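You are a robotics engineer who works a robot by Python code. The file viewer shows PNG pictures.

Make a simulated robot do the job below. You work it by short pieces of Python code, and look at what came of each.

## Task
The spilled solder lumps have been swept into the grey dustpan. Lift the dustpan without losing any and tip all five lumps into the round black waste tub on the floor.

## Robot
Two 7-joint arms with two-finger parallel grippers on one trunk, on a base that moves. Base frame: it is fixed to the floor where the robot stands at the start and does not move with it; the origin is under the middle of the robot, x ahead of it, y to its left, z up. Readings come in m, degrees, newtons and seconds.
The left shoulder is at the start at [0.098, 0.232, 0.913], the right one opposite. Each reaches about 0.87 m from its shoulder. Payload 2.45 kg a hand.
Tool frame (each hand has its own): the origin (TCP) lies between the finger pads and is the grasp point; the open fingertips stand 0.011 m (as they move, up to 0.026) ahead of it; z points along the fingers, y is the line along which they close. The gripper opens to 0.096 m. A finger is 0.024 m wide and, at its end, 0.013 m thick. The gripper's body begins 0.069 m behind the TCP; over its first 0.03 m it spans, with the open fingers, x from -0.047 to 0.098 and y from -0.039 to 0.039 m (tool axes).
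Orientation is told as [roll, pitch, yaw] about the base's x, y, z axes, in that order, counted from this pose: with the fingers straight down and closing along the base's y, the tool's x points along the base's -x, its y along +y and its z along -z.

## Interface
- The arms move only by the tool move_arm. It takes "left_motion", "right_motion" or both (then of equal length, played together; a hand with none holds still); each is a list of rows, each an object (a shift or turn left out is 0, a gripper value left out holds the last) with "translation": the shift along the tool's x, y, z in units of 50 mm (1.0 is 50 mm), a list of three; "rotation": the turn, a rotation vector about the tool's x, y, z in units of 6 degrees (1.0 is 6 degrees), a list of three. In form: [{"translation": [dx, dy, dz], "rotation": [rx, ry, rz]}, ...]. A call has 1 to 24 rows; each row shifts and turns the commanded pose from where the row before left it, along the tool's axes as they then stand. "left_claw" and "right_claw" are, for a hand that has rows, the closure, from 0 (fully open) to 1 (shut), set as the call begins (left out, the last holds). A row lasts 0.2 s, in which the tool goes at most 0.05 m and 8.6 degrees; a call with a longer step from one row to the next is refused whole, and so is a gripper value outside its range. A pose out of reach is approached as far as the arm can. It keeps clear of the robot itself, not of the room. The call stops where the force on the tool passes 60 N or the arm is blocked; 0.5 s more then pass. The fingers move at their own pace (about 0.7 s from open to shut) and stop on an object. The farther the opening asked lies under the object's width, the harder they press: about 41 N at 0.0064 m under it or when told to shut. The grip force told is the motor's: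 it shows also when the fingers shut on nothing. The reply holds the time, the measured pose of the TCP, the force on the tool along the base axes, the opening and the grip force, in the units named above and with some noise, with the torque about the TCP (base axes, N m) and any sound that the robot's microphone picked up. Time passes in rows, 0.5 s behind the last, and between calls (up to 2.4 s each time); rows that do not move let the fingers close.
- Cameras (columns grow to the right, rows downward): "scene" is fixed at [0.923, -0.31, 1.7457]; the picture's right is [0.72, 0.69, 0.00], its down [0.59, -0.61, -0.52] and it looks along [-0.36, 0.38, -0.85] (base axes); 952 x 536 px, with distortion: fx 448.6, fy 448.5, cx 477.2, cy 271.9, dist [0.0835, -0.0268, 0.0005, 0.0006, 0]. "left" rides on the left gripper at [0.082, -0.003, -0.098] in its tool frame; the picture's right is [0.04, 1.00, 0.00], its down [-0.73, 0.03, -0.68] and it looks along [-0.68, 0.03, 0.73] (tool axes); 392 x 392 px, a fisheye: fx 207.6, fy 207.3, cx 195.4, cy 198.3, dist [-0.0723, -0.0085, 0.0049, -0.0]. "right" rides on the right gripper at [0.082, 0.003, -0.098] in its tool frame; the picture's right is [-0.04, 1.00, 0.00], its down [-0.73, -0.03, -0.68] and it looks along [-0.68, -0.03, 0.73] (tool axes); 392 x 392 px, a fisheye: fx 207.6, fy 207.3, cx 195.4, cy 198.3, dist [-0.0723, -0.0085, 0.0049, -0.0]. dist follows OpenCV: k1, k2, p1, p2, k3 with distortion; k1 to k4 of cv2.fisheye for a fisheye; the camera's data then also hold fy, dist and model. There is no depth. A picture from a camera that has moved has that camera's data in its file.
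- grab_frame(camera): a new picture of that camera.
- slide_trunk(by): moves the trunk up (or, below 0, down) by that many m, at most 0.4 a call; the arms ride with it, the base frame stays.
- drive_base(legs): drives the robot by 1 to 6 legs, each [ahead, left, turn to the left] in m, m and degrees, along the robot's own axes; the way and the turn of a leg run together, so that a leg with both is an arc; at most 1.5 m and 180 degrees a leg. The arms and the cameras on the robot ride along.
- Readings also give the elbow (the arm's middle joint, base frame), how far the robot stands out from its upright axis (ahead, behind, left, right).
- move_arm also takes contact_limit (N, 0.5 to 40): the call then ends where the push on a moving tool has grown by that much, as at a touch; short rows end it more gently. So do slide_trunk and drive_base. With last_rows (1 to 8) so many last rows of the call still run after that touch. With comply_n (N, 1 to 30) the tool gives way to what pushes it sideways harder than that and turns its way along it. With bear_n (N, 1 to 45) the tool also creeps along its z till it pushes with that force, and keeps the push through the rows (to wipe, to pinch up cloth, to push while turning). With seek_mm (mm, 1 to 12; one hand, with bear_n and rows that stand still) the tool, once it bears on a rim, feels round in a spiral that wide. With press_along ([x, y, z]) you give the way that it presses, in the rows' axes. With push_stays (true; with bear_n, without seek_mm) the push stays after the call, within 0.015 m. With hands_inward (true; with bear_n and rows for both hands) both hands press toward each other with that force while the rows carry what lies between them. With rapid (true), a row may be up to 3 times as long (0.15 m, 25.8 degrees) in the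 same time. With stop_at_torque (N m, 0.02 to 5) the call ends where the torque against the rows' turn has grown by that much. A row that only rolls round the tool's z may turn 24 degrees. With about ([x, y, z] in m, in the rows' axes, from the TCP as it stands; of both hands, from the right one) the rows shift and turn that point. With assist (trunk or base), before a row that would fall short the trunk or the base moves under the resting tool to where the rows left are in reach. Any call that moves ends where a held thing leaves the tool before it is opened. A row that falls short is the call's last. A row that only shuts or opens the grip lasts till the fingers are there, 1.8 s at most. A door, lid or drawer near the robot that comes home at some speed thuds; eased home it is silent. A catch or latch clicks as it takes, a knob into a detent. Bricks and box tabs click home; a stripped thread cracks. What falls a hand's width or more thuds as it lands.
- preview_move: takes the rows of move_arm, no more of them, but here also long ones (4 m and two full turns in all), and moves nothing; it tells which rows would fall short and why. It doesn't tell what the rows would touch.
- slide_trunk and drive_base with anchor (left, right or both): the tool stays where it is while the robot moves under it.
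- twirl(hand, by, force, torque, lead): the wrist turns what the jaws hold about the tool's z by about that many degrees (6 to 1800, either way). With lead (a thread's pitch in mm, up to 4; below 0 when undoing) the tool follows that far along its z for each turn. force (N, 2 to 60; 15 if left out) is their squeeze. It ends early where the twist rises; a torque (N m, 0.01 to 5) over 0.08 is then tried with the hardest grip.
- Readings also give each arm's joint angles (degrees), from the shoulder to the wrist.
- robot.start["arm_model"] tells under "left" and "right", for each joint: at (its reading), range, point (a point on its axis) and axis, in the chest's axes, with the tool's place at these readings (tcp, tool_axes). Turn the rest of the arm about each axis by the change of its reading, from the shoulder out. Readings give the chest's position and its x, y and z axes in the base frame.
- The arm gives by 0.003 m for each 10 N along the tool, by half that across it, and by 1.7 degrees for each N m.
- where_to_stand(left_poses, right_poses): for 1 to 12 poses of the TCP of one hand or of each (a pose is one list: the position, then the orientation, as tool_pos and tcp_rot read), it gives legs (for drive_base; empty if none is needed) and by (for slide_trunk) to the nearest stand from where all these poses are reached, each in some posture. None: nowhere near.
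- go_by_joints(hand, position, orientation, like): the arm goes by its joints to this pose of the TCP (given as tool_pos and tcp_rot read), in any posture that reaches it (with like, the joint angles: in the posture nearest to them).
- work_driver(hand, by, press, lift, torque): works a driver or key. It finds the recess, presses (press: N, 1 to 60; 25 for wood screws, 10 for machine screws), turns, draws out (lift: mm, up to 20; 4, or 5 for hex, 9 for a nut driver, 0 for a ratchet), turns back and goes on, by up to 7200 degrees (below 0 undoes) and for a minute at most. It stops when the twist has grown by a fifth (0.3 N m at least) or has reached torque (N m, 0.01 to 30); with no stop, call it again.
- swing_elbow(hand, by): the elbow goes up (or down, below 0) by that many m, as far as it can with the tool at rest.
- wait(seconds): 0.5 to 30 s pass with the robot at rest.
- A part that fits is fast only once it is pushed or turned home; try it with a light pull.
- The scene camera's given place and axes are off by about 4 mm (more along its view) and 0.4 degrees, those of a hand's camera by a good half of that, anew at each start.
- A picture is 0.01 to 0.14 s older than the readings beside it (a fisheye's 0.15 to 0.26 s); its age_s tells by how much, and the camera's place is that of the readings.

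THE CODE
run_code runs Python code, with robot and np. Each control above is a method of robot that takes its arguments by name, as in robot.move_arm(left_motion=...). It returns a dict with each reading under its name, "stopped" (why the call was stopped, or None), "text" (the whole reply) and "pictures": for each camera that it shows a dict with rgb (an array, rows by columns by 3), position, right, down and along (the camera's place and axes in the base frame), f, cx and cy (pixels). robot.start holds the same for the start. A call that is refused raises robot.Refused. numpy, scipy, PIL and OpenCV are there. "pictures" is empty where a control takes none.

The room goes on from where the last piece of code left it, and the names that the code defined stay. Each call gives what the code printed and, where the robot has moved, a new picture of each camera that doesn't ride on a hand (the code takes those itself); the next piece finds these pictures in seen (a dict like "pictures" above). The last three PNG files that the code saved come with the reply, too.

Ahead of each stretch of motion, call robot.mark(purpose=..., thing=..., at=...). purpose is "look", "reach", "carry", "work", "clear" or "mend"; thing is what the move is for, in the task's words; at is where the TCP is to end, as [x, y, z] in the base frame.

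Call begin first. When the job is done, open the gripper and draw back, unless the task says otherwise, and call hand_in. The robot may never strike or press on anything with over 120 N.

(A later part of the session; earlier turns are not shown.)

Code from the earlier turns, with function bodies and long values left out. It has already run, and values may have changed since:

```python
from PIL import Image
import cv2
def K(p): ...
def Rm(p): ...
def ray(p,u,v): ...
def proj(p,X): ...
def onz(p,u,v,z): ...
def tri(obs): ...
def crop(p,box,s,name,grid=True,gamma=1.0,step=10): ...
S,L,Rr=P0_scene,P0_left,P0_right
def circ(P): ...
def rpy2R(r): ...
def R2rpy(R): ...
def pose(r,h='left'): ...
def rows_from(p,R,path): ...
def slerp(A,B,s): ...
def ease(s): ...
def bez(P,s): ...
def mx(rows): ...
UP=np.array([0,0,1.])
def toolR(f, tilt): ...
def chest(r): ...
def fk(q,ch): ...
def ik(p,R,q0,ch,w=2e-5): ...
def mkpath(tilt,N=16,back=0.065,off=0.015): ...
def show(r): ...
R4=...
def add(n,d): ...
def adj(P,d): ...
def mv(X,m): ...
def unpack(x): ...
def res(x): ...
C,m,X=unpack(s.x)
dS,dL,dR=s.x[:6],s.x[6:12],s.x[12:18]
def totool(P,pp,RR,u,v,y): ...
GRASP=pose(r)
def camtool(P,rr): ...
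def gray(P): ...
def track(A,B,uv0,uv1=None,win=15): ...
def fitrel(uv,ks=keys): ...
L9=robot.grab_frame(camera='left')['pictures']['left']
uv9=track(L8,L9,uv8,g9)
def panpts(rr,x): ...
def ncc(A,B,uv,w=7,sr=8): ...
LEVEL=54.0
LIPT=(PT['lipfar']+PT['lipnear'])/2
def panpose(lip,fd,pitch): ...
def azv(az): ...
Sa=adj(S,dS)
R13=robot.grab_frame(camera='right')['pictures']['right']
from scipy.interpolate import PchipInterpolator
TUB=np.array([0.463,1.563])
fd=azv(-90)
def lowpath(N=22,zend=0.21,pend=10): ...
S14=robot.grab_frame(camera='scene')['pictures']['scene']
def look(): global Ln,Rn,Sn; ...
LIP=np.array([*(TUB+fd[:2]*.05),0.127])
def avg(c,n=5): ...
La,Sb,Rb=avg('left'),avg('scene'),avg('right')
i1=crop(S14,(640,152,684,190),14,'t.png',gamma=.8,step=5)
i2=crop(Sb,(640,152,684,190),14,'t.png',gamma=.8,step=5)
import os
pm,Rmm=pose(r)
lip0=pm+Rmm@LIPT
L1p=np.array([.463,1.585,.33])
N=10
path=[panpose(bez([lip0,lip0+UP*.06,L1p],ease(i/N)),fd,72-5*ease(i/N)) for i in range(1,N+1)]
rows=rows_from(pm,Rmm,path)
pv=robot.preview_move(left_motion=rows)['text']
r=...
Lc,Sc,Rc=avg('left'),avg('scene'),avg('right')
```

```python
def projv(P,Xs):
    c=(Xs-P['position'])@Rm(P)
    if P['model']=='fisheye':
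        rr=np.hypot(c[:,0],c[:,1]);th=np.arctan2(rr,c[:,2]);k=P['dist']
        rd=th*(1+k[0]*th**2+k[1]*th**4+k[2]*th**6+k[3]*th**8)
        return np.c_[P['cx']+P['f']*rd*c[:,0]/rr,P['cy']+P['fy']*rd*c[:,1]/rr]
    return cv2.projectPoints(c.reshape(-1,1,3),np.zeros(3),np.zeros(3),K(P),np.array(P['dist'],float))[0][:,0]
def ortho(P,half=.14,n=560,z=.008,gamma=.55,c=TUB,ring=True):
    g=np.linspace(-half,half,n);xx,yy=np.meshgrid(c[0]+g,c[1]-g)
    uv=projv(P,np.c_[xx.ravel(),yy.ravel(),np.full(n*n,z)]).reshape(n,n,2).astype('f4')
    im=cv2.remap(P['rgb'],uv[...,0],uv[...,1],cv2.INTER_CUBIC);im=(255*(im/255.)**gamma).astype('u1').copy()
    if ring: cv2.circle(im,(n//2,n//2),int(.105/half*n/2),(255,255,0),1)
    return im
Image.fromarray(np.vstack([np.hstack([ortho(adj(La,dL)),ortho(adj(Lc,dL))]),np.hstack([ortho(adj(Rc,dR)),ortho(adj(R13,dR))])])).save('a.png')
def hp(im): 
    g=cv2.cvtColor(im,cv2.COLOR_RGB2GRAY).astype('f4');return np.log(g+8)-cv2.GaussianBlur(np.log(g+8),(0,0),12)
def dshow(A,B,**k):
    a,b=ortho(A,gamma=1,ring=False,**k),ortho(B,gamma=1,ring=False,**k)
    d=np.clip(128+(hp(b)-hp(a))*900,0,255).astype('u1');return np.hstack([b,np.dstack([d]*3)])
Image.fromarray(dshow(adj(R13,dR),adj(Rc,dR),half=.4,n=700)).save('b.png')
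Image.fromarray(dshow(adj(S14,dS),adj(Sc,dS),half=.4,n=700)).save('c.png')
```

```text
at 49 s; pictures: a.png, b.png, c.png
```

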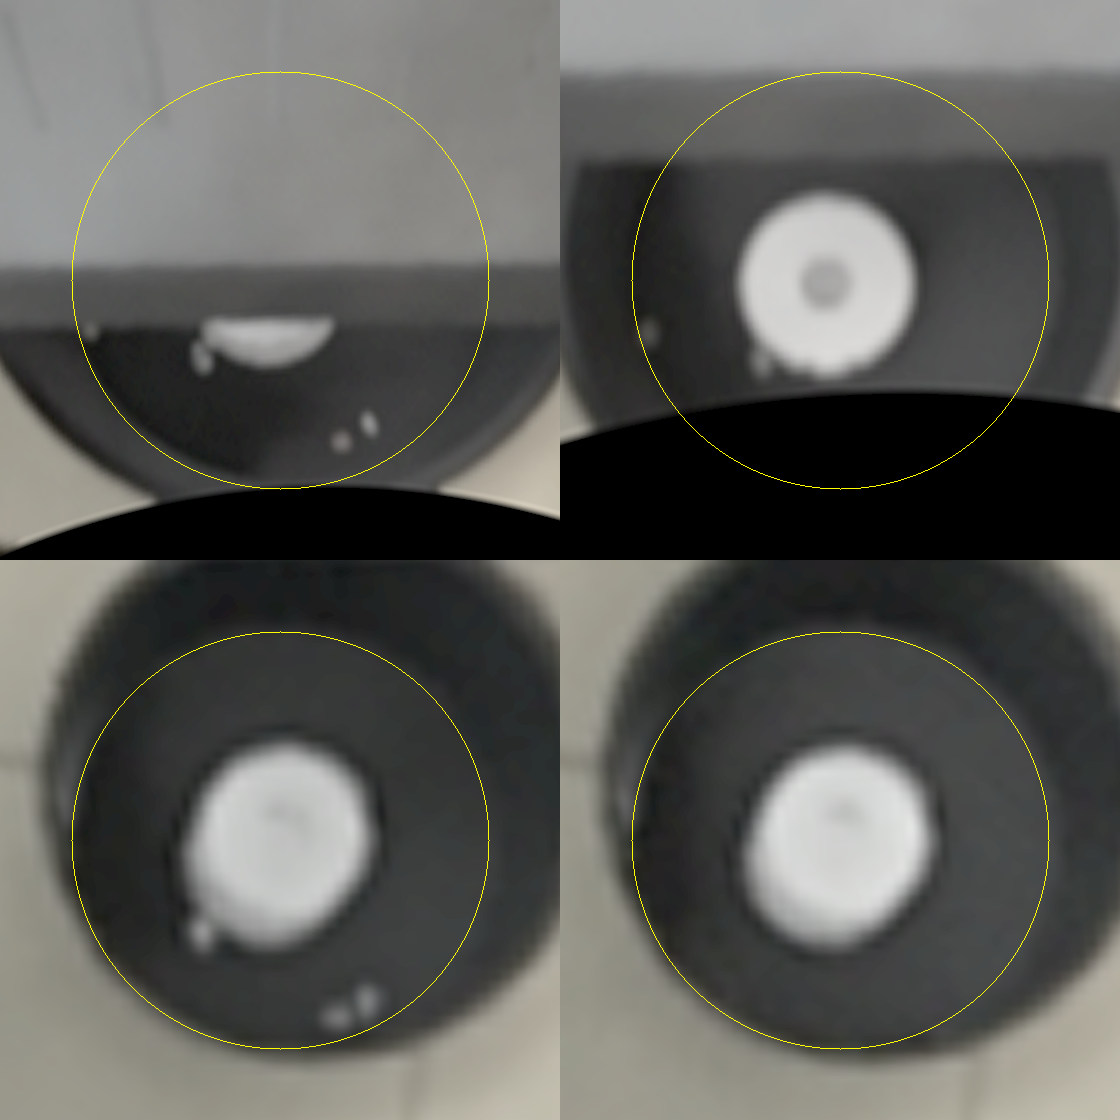

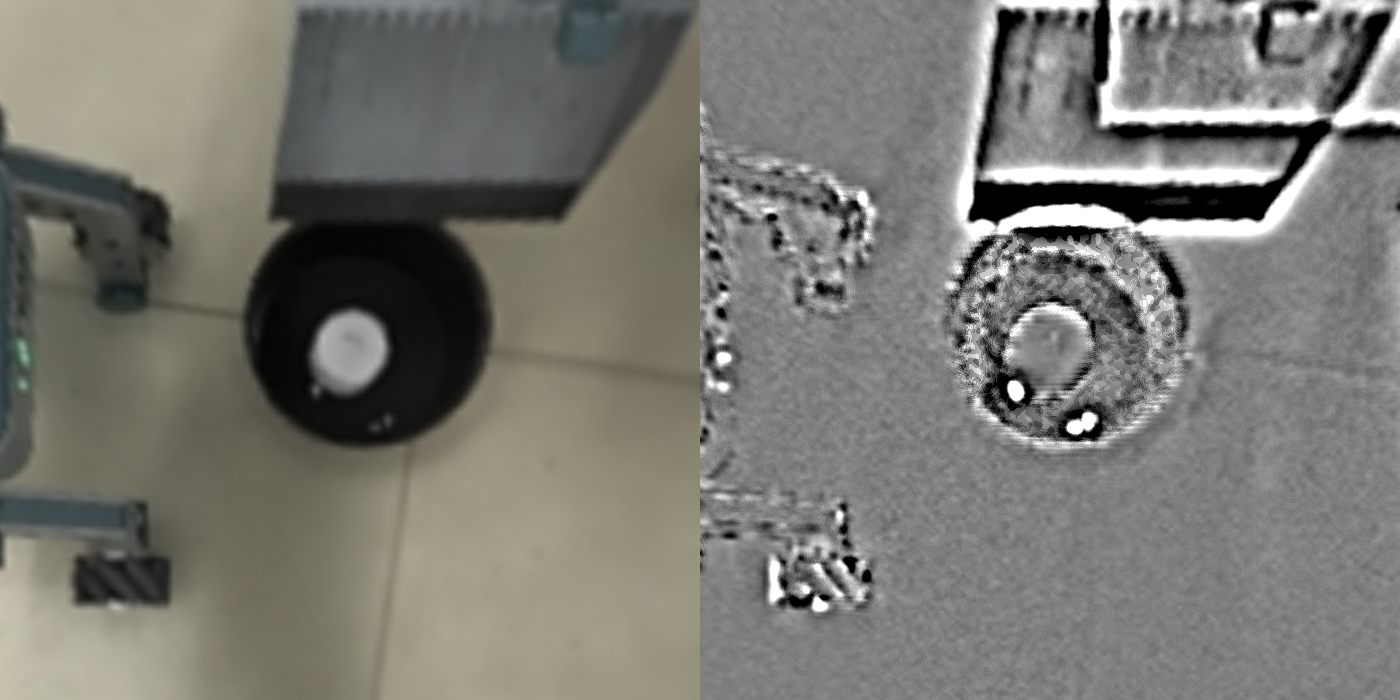

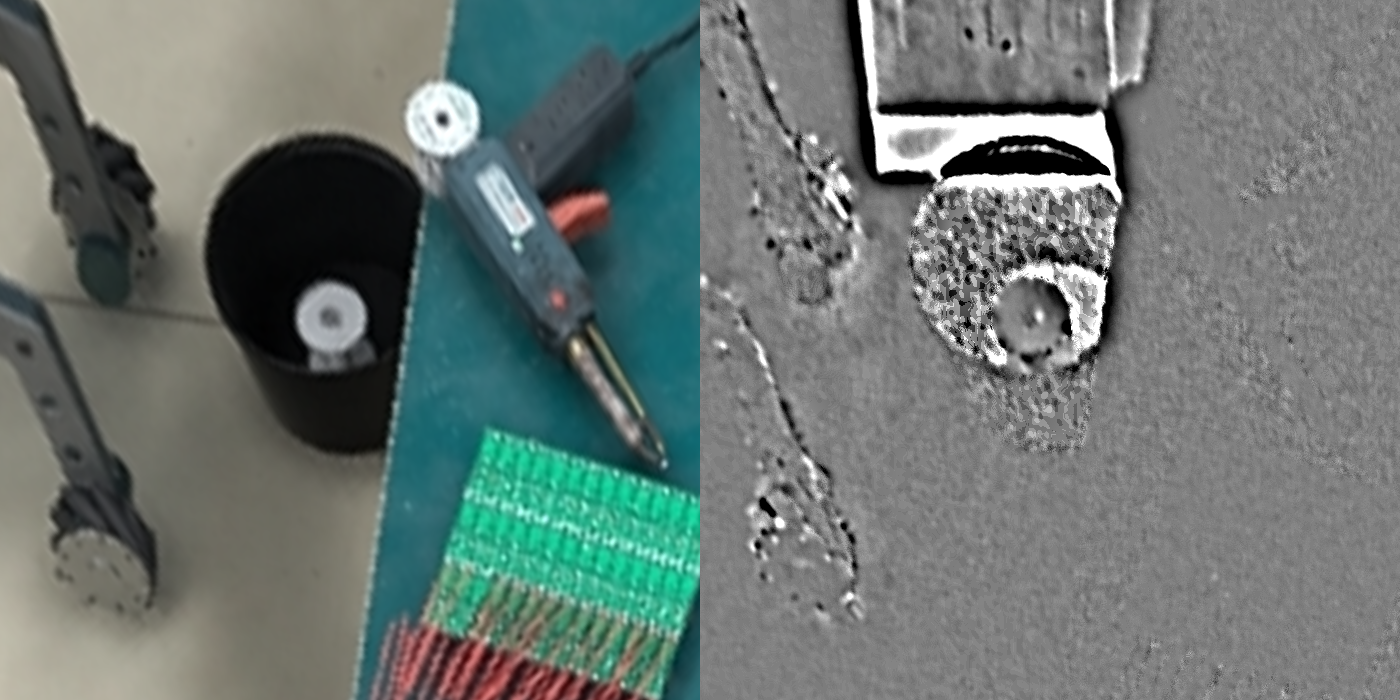

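```python
A=adj(La,dL)
tiles=[]
for c in [(0.5078,1.4909),(0.4937,1.4811),(0.4245,1.5246),(0.3688,1.5376)]:
    im=ortho(A,half=.02,n=280,c=c,gamma=1,ring=False).astype(float)
    g=im.mean(2);bg=np.percentile(g,15);pk=g[110:170,110:170].max()
    from scipy.ndimage import label
    lab,_=label(g>bg+.5*(pk-bg));i=np.unravel_index(np.argmax(g[110:170,110:170]),(60,60));mk=lab==lab[i[0]+110,i[1]+110]
    ys,xs=np.where(mk);print(c,'bg',bg,'pk',pk,'area mm2',mk.sum()/49,'ext',np.ptp(xs)/7,np.ptp(ys)/7)
    tiles.append(np.clip((im-bg*.7)/(pk-bg*.7)*230,0,255).astype('u1'))
t2=[]
X['l2']=onz(C['L3'],215.5,47,.753)
for k in ['l1','l2','l3','l4','l5']:
    im=ortho(C['L3'],half=.02,n=280,c=X[k][:2],z=X[k][2],gamma=1,ring=False).astype(float);md=np.median(im)
    t2.append(np.clip((im-md)*3+100,0,255).astype('u1'))
t3=[]
for P,c in [(adj(Rc,dR),(0.5,1.486)),(adj(Rc,dR),(0.4245,1.52)),(adj(Lc,dL),(0.4245,1.5246)),(adj(Lc,dL),(0.3688,1.5376))]:
    t3.append(ortho(P,half=.02,n=280,c=c,gamma=.6,ring=False))
blank=np.zeros_like(tiles[0])
Image.fromarray(np.vstack([np.hstack(tiles+[blank]),np.hstack(t2),np.hstack(t3+[blank])])).save('a.png')
crop(Lc,(0,0,392,392),3,'b.png',step=20,gamma=.8)
```

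```text
(0.5078, 1.4909) bg 17.0 pk 89.66666666666667 area mm2 46.83673469387755 ext 6.571428571428571 9.142857142857142
(0.4937, 1.4811) bg 15.0 pk 64.0 area mm2 56.16326530612245 ext 8.285714285714286 8.285714285714286
(0.4245, 1.5246) bg 7.0 pk 68.66666666666667 area mm2 461.83673469387753 ext 24.571428571428573 27.0
(0.3688, 1.5376) bg 5.333333333333333 pk 44.333333333333336 area mm2 707.8979591836735 ext 39.857142857142854 23.428571428571427
at 49 s; pictures: a.png, b.png
```

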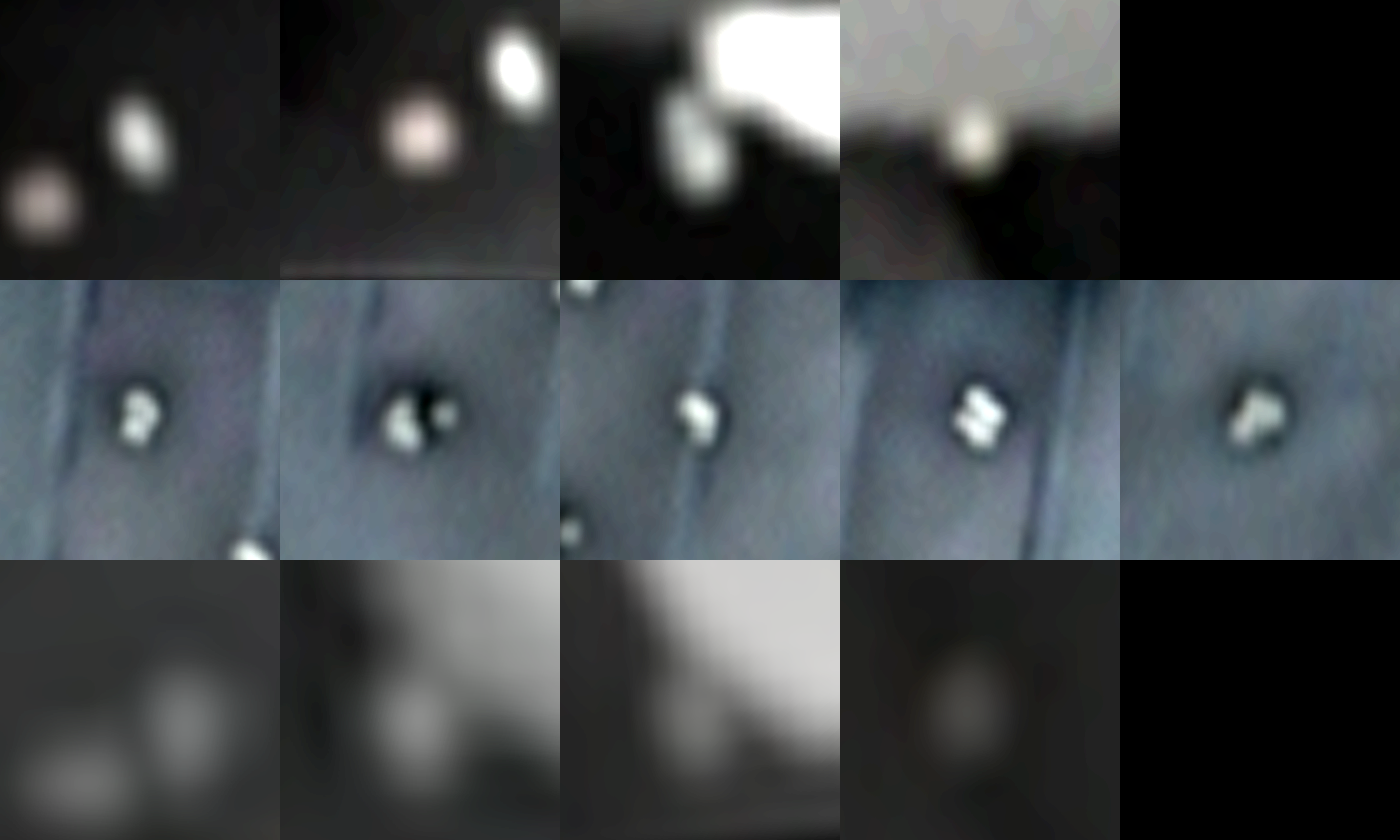

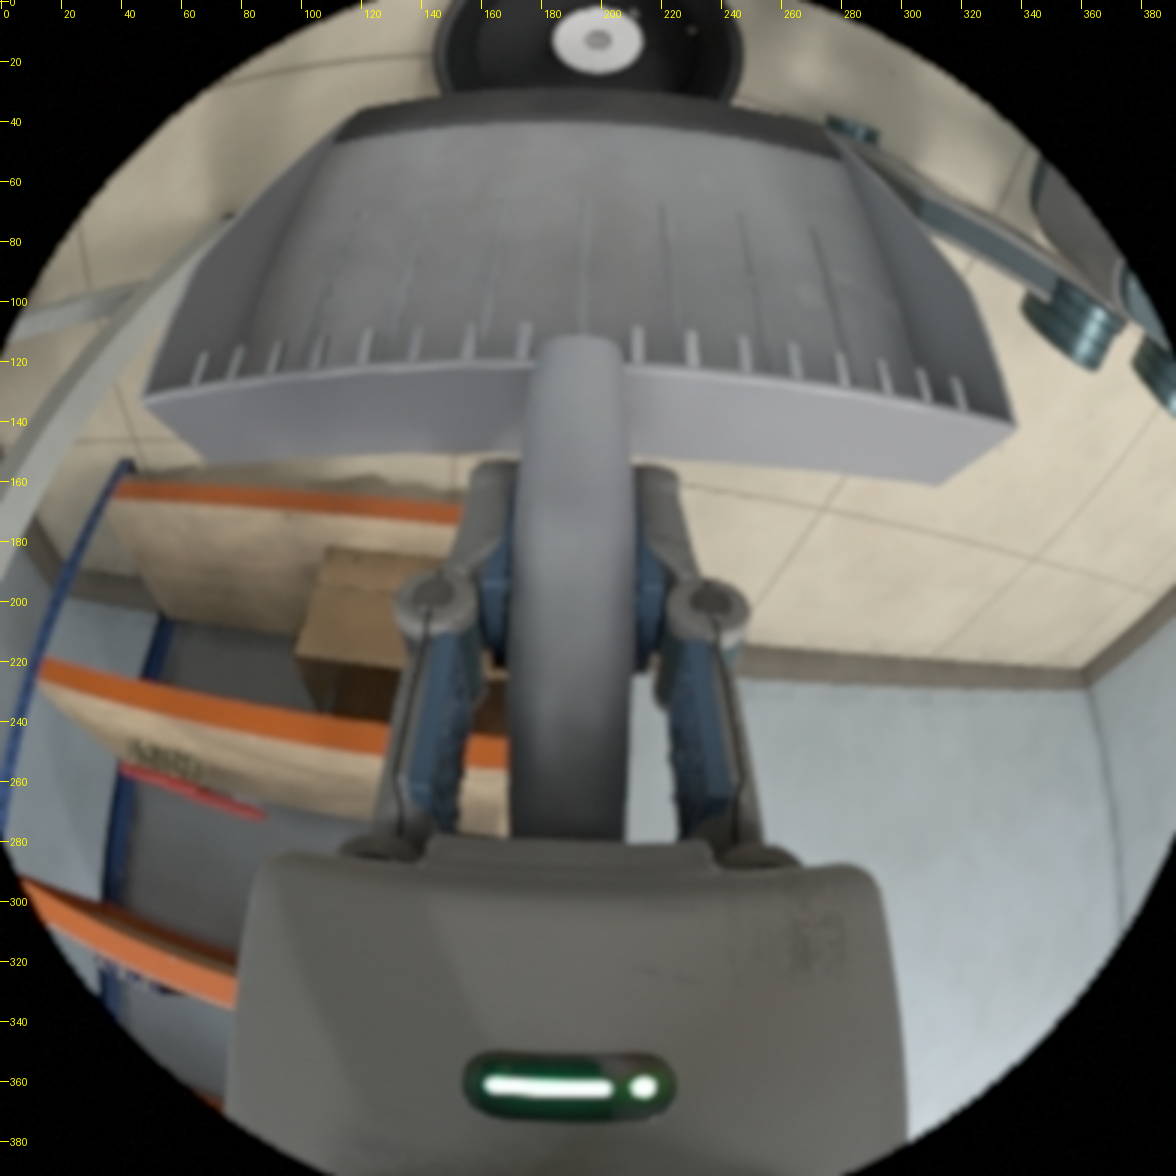

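```python
pm,Rmm=pose(r)
CAR=np.array([0.46,1.662,0.85]);RC=toolR(azv(-90),56)
N=16;path=[(pm+(CAR-pm)*ease(i/N),slerp(Rmm,RC,ease(i/N))) for i in range(1,N+1)]
rows=rows_from(pm,Rmm,path);print(mx(rows))
pv=robot.preview_move(left_motion=rows)['text'];print(pv)
robot.mark(purpose='carry',thing='grey dustpan',at=[float(x) for x in CAR])
if 'every row' in pv:
    r=robot.move_arm(left_motion=rows); show(r); print(r['stands out'],r['left_elbow'])
Ld,Sd,Rd=avg('left',2),avg('scene',3),avg('right')
crop(Ld,(0,0,392,392),2,'a.png',step=20)
Image.fromarray(dshow(adj(R13,dR),adj(Rd,dR),half=.6,n=800)).save('b.png')
for u,v in [(133,30),(170,40),(205,54),(210,62)]: print(onz(Rr,u,v,.12),onz(Rr,u,v,.25))
print(tri([(S,262,423),(Rr,132,31)]))
```

```text
(np.float64(0.024766797379334553), np.float64(6.481729132471918))
every row is in reach
{'stopped': None, 'clock': 53.6, 'left_tool_pos': [0.4608, 1.6645, 0.8504], 'left_tcp_rot': [0.1, 56.4, 90.6], 'left_force': [0.3, -1.0, -2.4], 'left_ft_torque': [0.3, -0.02, -0.01], 'left_finger_gap': 0.022, 'left_gripper_force': 41.1, 'left_joint angles': [122.5, 71.6, -92.0, 117.3, -40.5, 56.4, -55.3], 'robot x, y, heading': [-0.0216, 1.4952, 0.1]}
[0.536, 0.276, 0.618, 0.559] [0.2137, 2.0419, 0.935]
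[ 0.1339 -0.5299  0.12  ] [ 0.155  -0.4929  0.25  ]
[ 0.2297 -0.3561  0.12  ] [ 0.2384 -0.3415  0.25  ]
[ 0.3193 -0.1982  0.12  ] [ 0.3165 -0.2039  0.25  ]
[ 0.3635 -0.1762  0.12  ] [ 0.3549 -0.1848  0.25  ]
(array([ 0.1416, -0.5313,  0.1607]), [0.0083, 0.0083])
at 54 s; pictures: scene, a.png, b.png
```

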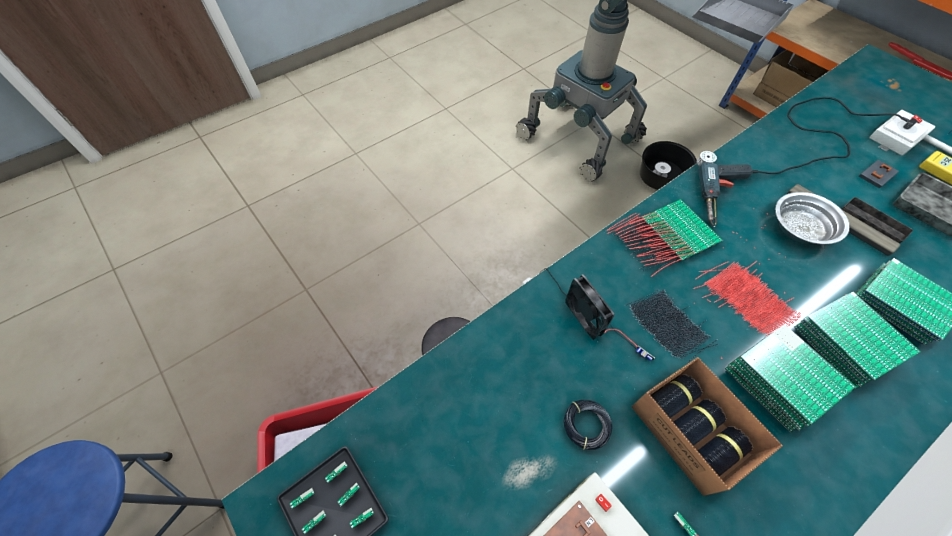

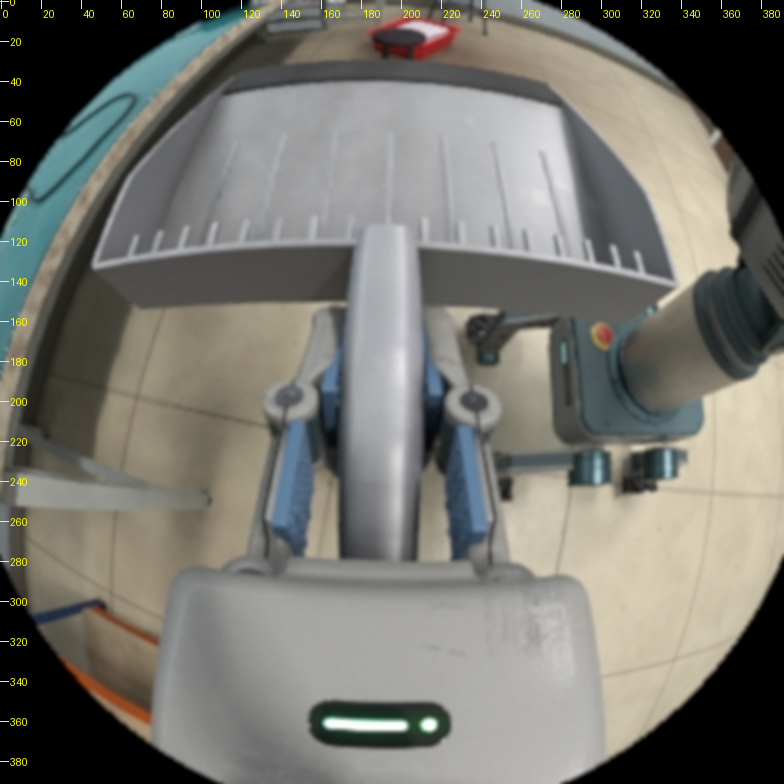

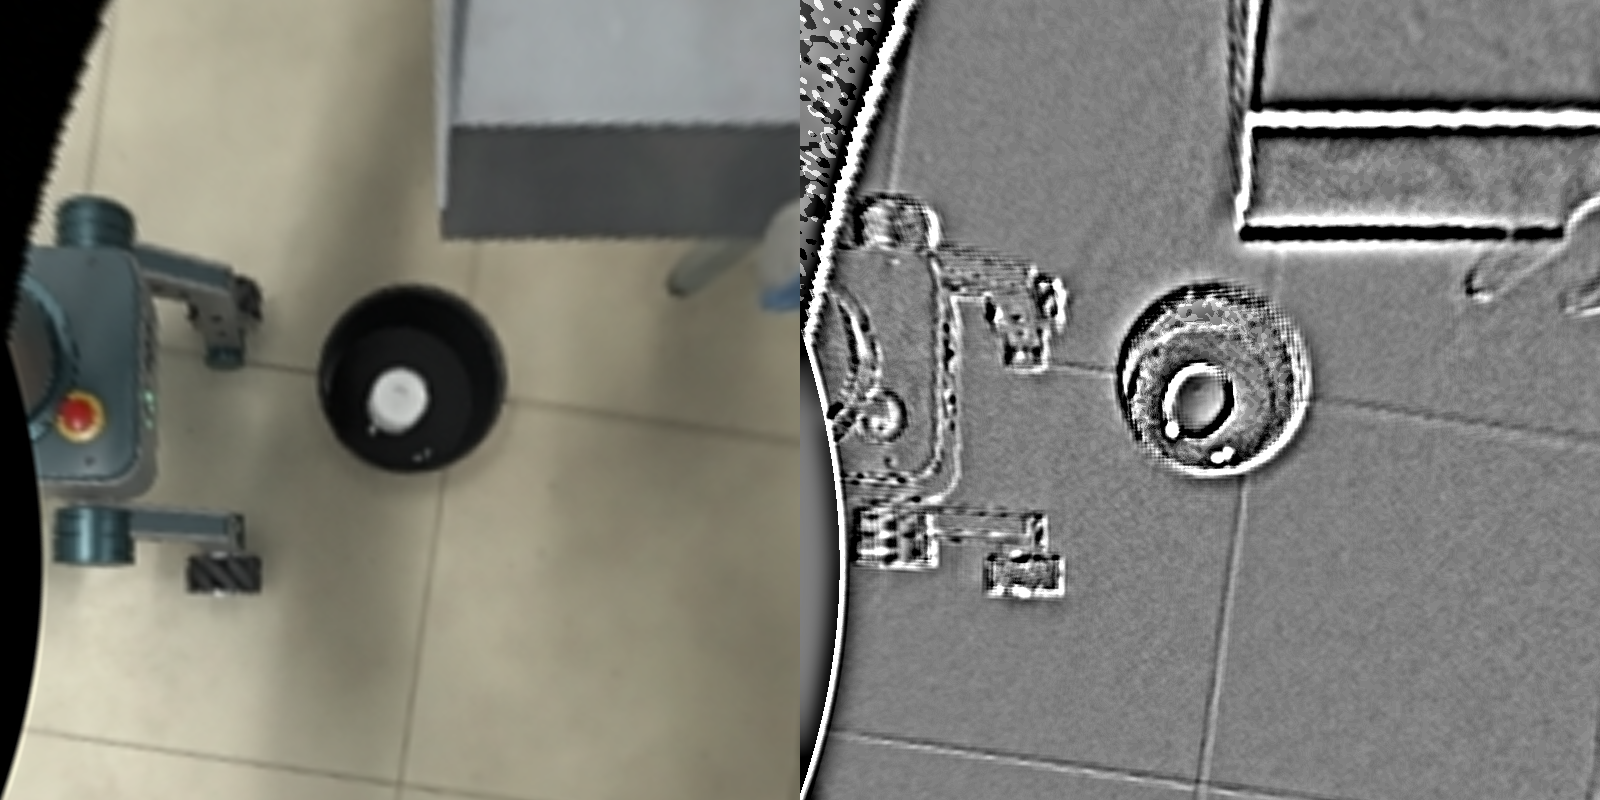

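```python
robot.mark(purpose='carry',thing='grey dustpan',at=[0.48,0.21,0.85])
r=robot.drive_base(legs=[[0.02,-1.45,0]]); show(r)
Le=robot.grab_frame(camera='left')['pictures']['left']
crop(Le,(0,0,392,392),2,'a.png',step=20)
print(ncc(L9,Le,uv9[:3])-uv9[:3])
# original place of the pan
f0=X['hroot']-X['hole'];f0[2]=0;f0/=np.linalg.norm(f0)
lipO=(X['lipfar']+X['lipnear'])/2
DOWN,RD=panpose(lipO,f0,0);print(lipO,DOWN,R2rpy(RD))
pm,Rmm=pose(r)
AB=DOWN+UP*.008;RA=toolR(f0,LEVEL+.5)
N=16;path=[(bez([pm,np.array([pm[0]+.08,DOWN[1]+.02,pm[2]]),DOWN+UP*.06,AB],ease(i/N)),slerp(Rmm,RA,ease(i/N))) for i in range(1,N+1)]
rows=rows_from(pm,Rmm,path);print(mx(rows))
print(robot.preview_move(left_motion=rows_from(pm,Rmm,path+[(DOWN,RD)]))['text'])
print('fan top corners',tri([(Sa,582.5,275),(adj(R4,dR),352.5,236)]),tri([(Sa,578,280),(adj(R4,dR),349,237.5)]),onz(Sa,605,318,.868),onz(Sa,612,315,.868))
ch=chest(r);q=np.array(r['left_joint angles'])
for a,B in path[1::2]+[(DOWN,RD)]:
    q,e=ik(a,B,q,ch);print(a,q.round(0),round(e,4),fk(q,ch)[2][[3,5]].ravel())
```

```text
{'stopped': None, 'clock': 60.9, 'left_tool_pos': [0.4725, 0.2241, 0.8492], 'left_tcp_rot': [0.2, 56.3, 90.2], 'left_force': [-0.3, -0.2, -2.7], 'left_ft_torque': [0.32, 0.04, 0.0], 'left_finger_gap': 0.022, 'left_gripper_force': 41.2, 'left_joint angles': [122.5, 71.6, -92.0, 117.3, -40.5, 56.4, -55.3], 'robot x, y, heading': [-0.0101, 0.056, -0.5]}
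[[ 0.5  -0.25]
 [-0.25 -0.25]
 [ 0.    0.  ]]
[ 0.6927 -0.2384  0.7487] [0.7273 0.0195 0.7859] [ 0.     54.     82.0009]
(np.float64(0.03889280415545818), np.float64(0.7679263116088888))
every row is in reach
fan top corners (array([0.7308, 0.2462, 0.8596]), [0.0018, 0.0018]) (array([0.732 , 0.2271, 0.8616]), [0.0018, 0.0018]) [0.8314 0.1887 0.868 ] [0.838  0.2051 0.868 ]
[0.4833 0.2012 0.8492] [122.  67. -93. 115. -41.  55. -54.] 0.0 [0.2536 0.5903 0.9374 0.4845 0.373  0.964 ]
[0.5159 0.1491 0.8488] [122.  56. -93. 109. -43.  51. -52.] 0.0 [0.3055 0.5548 0.9451 0.5198 0.3204 0.9642]
[0.5684 0.0937 0.8468] [120.  43. -93.  95. -42.  52. -54.] 0.0 [0.3607 0.4981 0.9476 0.576  0.2644 0.9631]
[0.6299 0.0526 0.8411] [118.  30. -91.  76. -40.  58. -60.] 0.0 [0.4021 0.4309 0.9411 0.6418 0.2223 0.9583]
[0.6833 0.0301 0.8301] [116.  18. -90.  53. -38.  67. -69.] 0.0 [0.4261 0.3607 0.9311 0.6995 0.1988 0.9483]
[0.7155 0.0215 0.8149] [114.   6. -89.  30. -37.  77. -78.] 0.0 [0.4342 0.2914 0.9223 0.7353 0.1892 0.934 ]
[0.7263 0.0196 0.8003] [113.  -3. -88.  11. -37.  85. -85.] 0.0033 [0.4304 0.2359 0.916  0.7448 0.1872 0.92  ]
[0.7273 0.0195 0.7939] [112.  -3. -88.  11. -38.  85. -86.] 0.0049 [0.4304 0.2356 0.9128 0.7448 0.187  0.9138]
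[0.7273 0.0195 0.7859] [112.  -3. -87.  11. -39.  84. -86.] 0.0049 [0.4303 0.2351 0.9094 0.7447 0.186  0.9073]
at 61 s; pictures: scene, a.png
```

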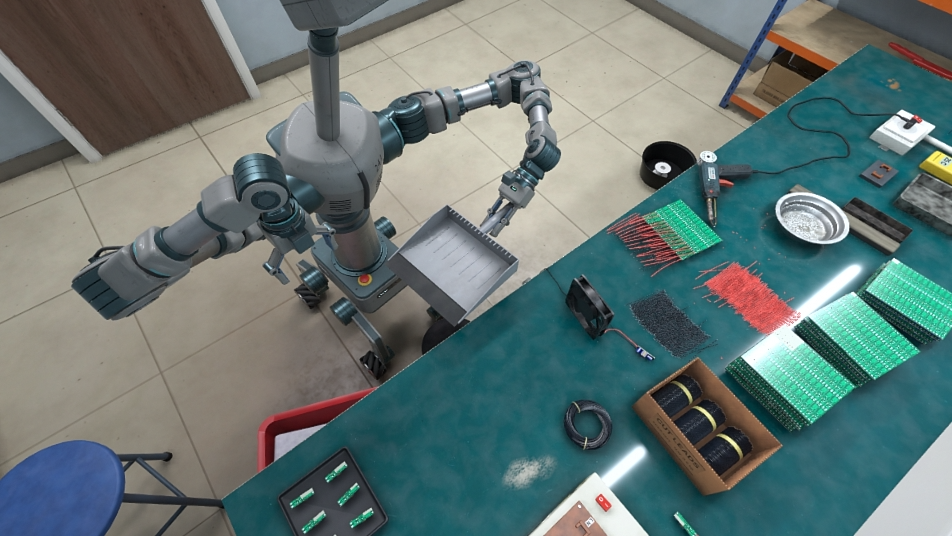

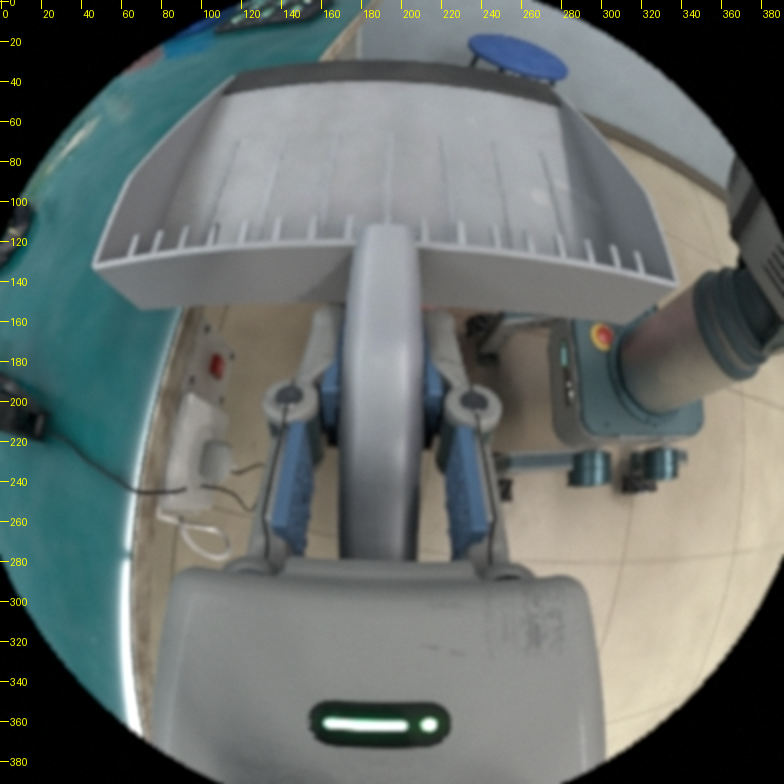

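```python
pm,Rmm=pose(r);piv_t=np.array([.008,0,.023]);pv0=pm+Rmm@piv_t
PV=np.array([0.7175,-0.012,0.7795]);print(pv0,GRASP[0]+GRASP[1]@piv_t)
N=22;path=[]
hf=PchipInterpolator([0,7,15,21,22],[pv0[2]-PV[2],pv0[2]-PV[2]-.004,.021,.0008,0])
tf=PchipInterpolator([0,7,15,21,22],[56.3,55.5,50.5,46.2,46])
for i in range(1,N+1):
    s=ease(min(i/16,1))
    xy=bez([pv0[:2],[pv0[0]+.09,PV[1]+.04],PV[:2]],s)
    B=toolR(azv(-90-4*s),float(tf(i)))
    if i<4:B=slerp(Rmm,B,i/4)
    path.append((np.array([*xy,PV[2]+float(hf(i))])-B@piv_t,B))
print([round(float((a+B@LIPT)[2]),3) for a,B in path]); print(path[-1][0],path[-1][0]-.206*path[-1][1][:,2])
rows=rows_from(pm,Rmm,path);print(mx(rows))
pv=robot.preview_move(left_motion=rows)['text'];print(pv)
robot.mark(purpose='carry',thing='grey dustpan',at=[float(x) for x in path[-1][0]])
if 'every row' in pv:
    r=robot.move_arm(left_motion=rows); show(r)
Lf=robot.grab_frame(camera='left')['pictures']['left']
Rf=robot.grab_frame(camera='right')['pictures']['right']
crop(Lf,(0,0,392,392),3,'a.png',step=20)
crop(Rf,(150,150,392,300),5,'b.png',gamma=.7)
```

```text
[0.4725 0.2005 0.8431] [ 0.7195 -0.001   0.7792]
[0.822, 0.822, 0.821, 0.82, 0.818, 0.817, 0.815, 0.812, 0.806, 0.799, 0.79, 0.781, 0.772, 0.763, 0.756, 0.749, 0.741, 0.734, 0.727, 0.722, 0.718, 0.717]
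[0.719  0.01   0.7897] [0.7294 0.1579 0.9328]
(np.float64(0.030794824813353567), np.float64(0.8578967510899973))
every row is in reach
{'stopped': None, 'clock': 66.3, 'left_tool_pos': [0.7192, 0.0092, 0.7905], 'left_tcp_rot': [-0.2, 46.7, 86.1], 'left_force': [-0.3, -0.1, -1.2], 'left_ft_torque': [-0.05, -0.08, 0.12], 'left_finger_gap': 0.022, 'left_gripper_force': 40.9, 'left_joint angles': [115.3, 6.9, -91.3, 36.9, -44.5, 71.7, -70.2], 'robot x, y, heading': [-0.0101, 0.0559, -0.5]}
at 66 s; pictures: scene, a.png, b.png
```

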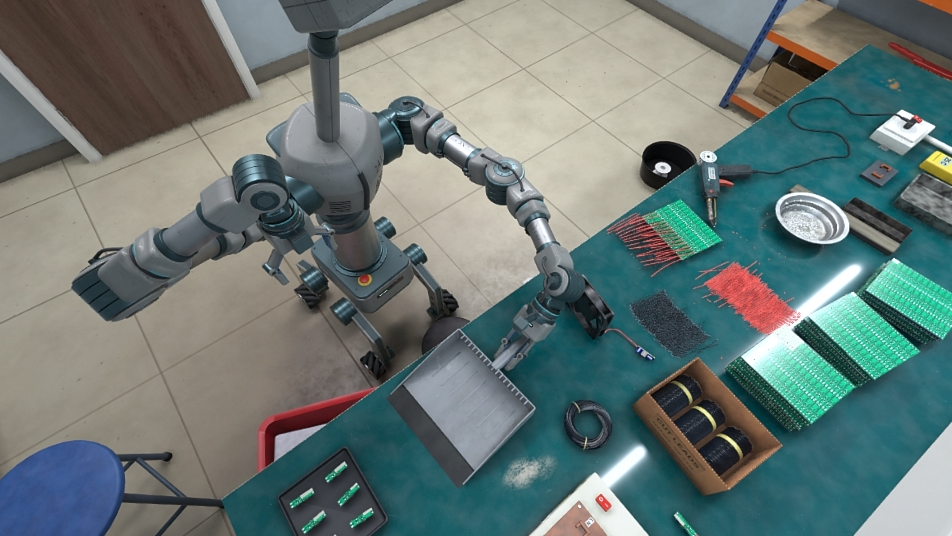

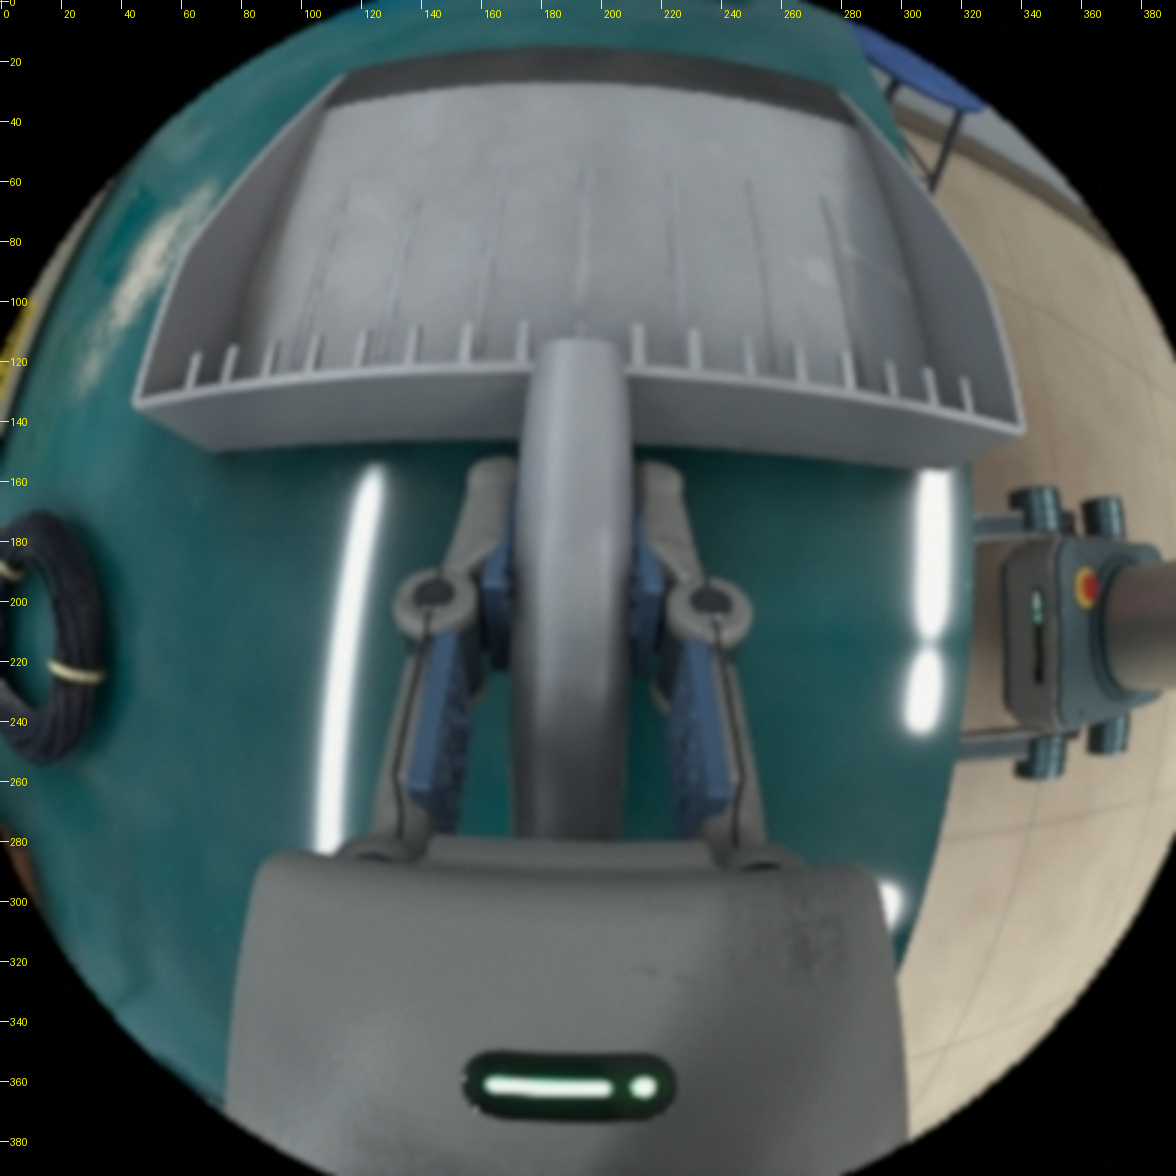

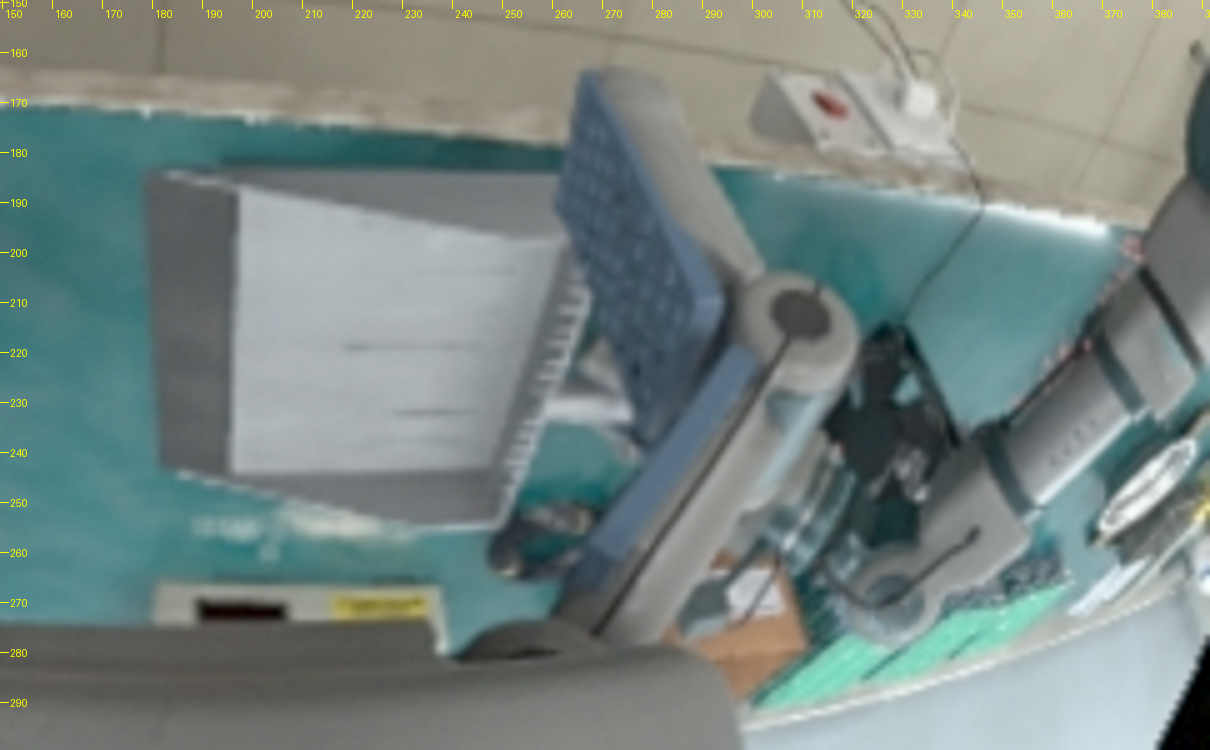

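```python
pm,Rmm=pose(r)
END=np.array([0.55,0.09,0.97])
robot.mark(purpose='clear',thing='grey dustpan',at=[float(x) for x in END])
N=12
path=[(pm,Rmm)]*3+[(bez([pm,pm+np.array([-.005,.01,.12]),END],ease(i/N)),Rmm) for i in range(1,N+1)]
rows=rows_from(pm,Rmm,path);print(mx(rows))
pv=robot.preview_move(left_motion=rows)['text'];print(pv)
if 'every row' in pv:
    r=robot.move_arm(left_motion=rows,left_claw=0.0); print(r['text'])
Sg=robot.grab_frame(camera='scene')['pictures']['scene']
a,b=gray(S).astype(float),gray(Sg).astype(float);b*=np.median(a/(b+1))
Image.fromarray(np.clip(128+2*(b-a),0,255).astype('u1')).save('a.png')
crop(Sg,(360,250,640,500),4,'b.png',step=20)
```

```text
(np.float64(0.03448576919163609), np.float64(0.0))
every row is in reach
clock: 71.1
left_tool_pos: [0.5511, 0.0884, 0.9701]
left_tcp_rot: [-0.2, 45.8, 85.9]
left_force: [0.1, 0.6, -0.7]
left_ft_torque: [0.0, -0.01, 0.02]
left_finger_gap: 0.0955
left_gripper_force: 0.1
left_joint angles: [137.4, 37.7, -91.5, 89.9, -40.8, 67.5, -41.7]
left_elbow: [0.3552, 0.4719, 1.0357]
right_tool_pos: [0.3672, -0.1942, 1.0311]
right_tcp_rot: [0.2, 0.2, -0.6]
right_force: [-0.4, -0.3, -0.2]
right_ft_torque: [0.02, 0.03, 0.01]
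right_finger_gap: 0.096
right_gripper_force: 0.0
right_joint angles: [162.0, 54.0, -89.3, 110.2, -45.5, 115.4, -113.0]
right_elbow: [0.2314, -0.4408, 1.0865]
left joints allow a turn about the tool's z of: [140.0, -230.0]
trunk travel left (down, up): [-0.087, 0.48]
robot x, y, heading: [-0.0101, 0.0559, -0.5]
stands out: [0.632, 0.279, 0.487, 0.561]
chest position: [0.073, 0.0549, 0.9184]
chest axes: [[0.9218, -0.0091, -0.3875], [0.0101, 0.9999, 0.0007], [0.3875, -0.0045, 0.9219]]
at 71 s; pictures: scene, a.png, b.png
```

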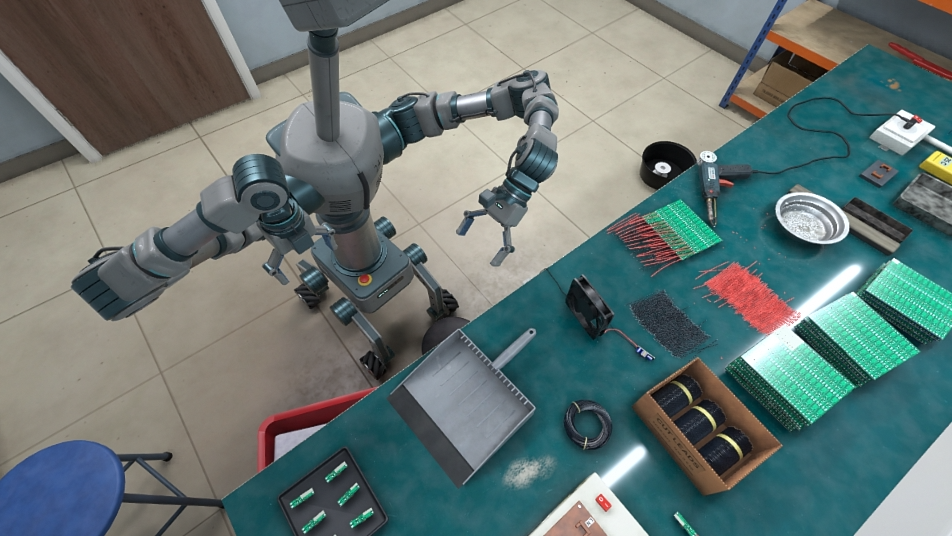

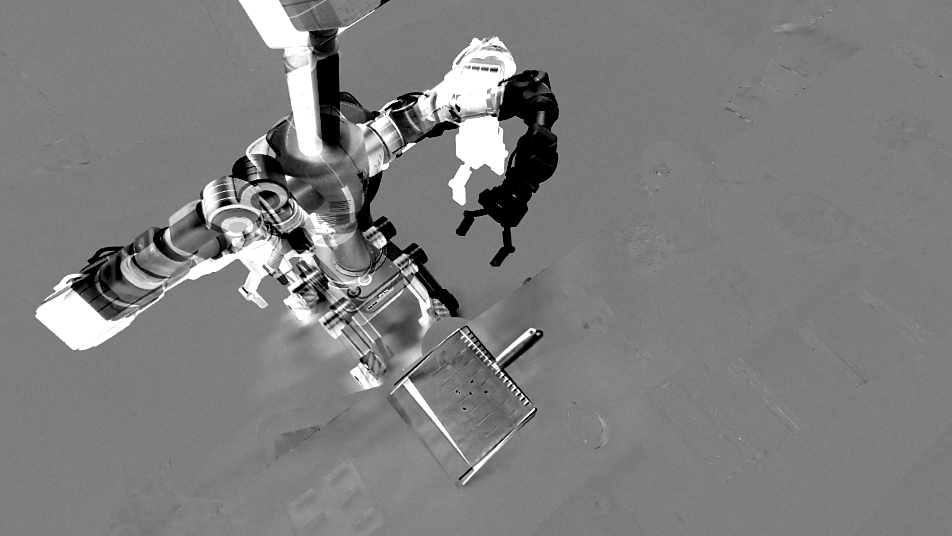

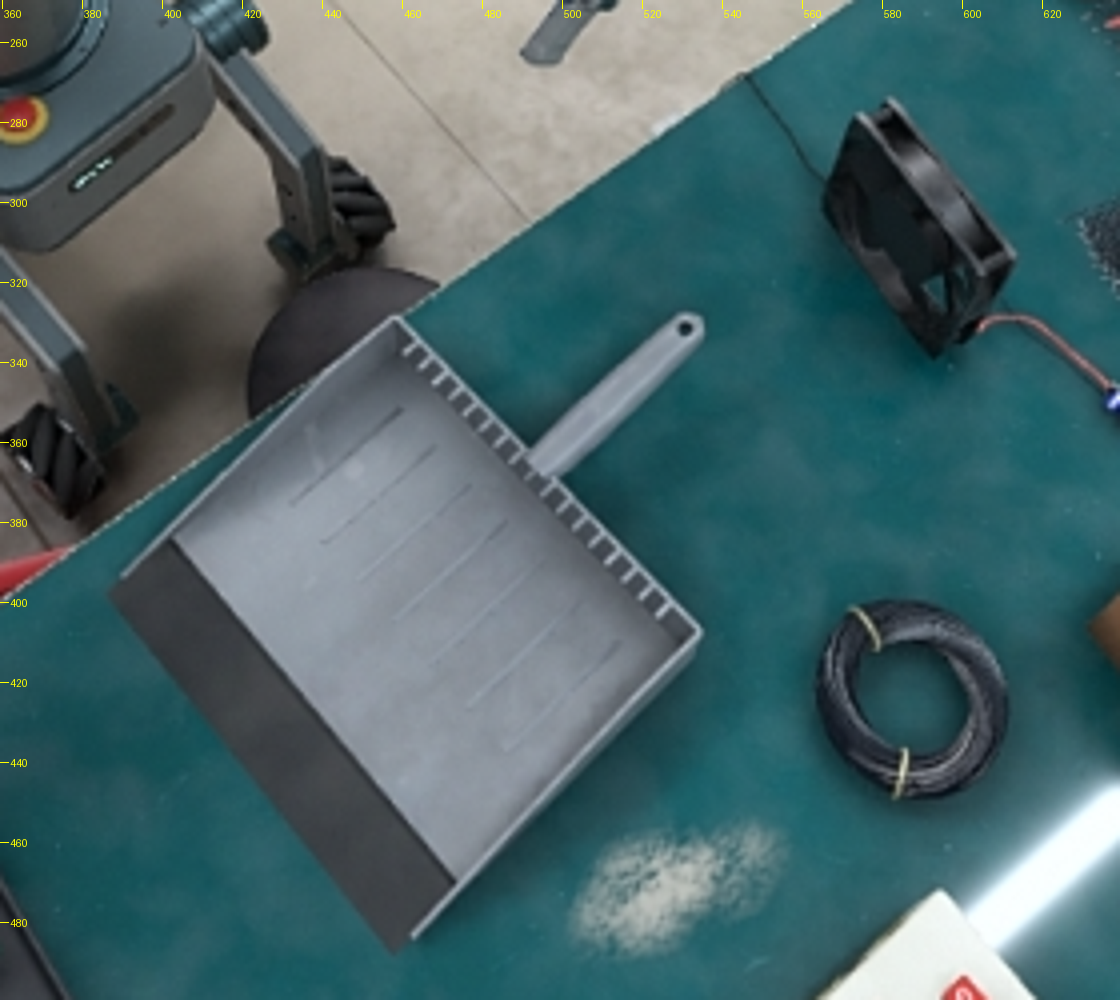

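Request:
hand_in()

```text
Handed in.
```

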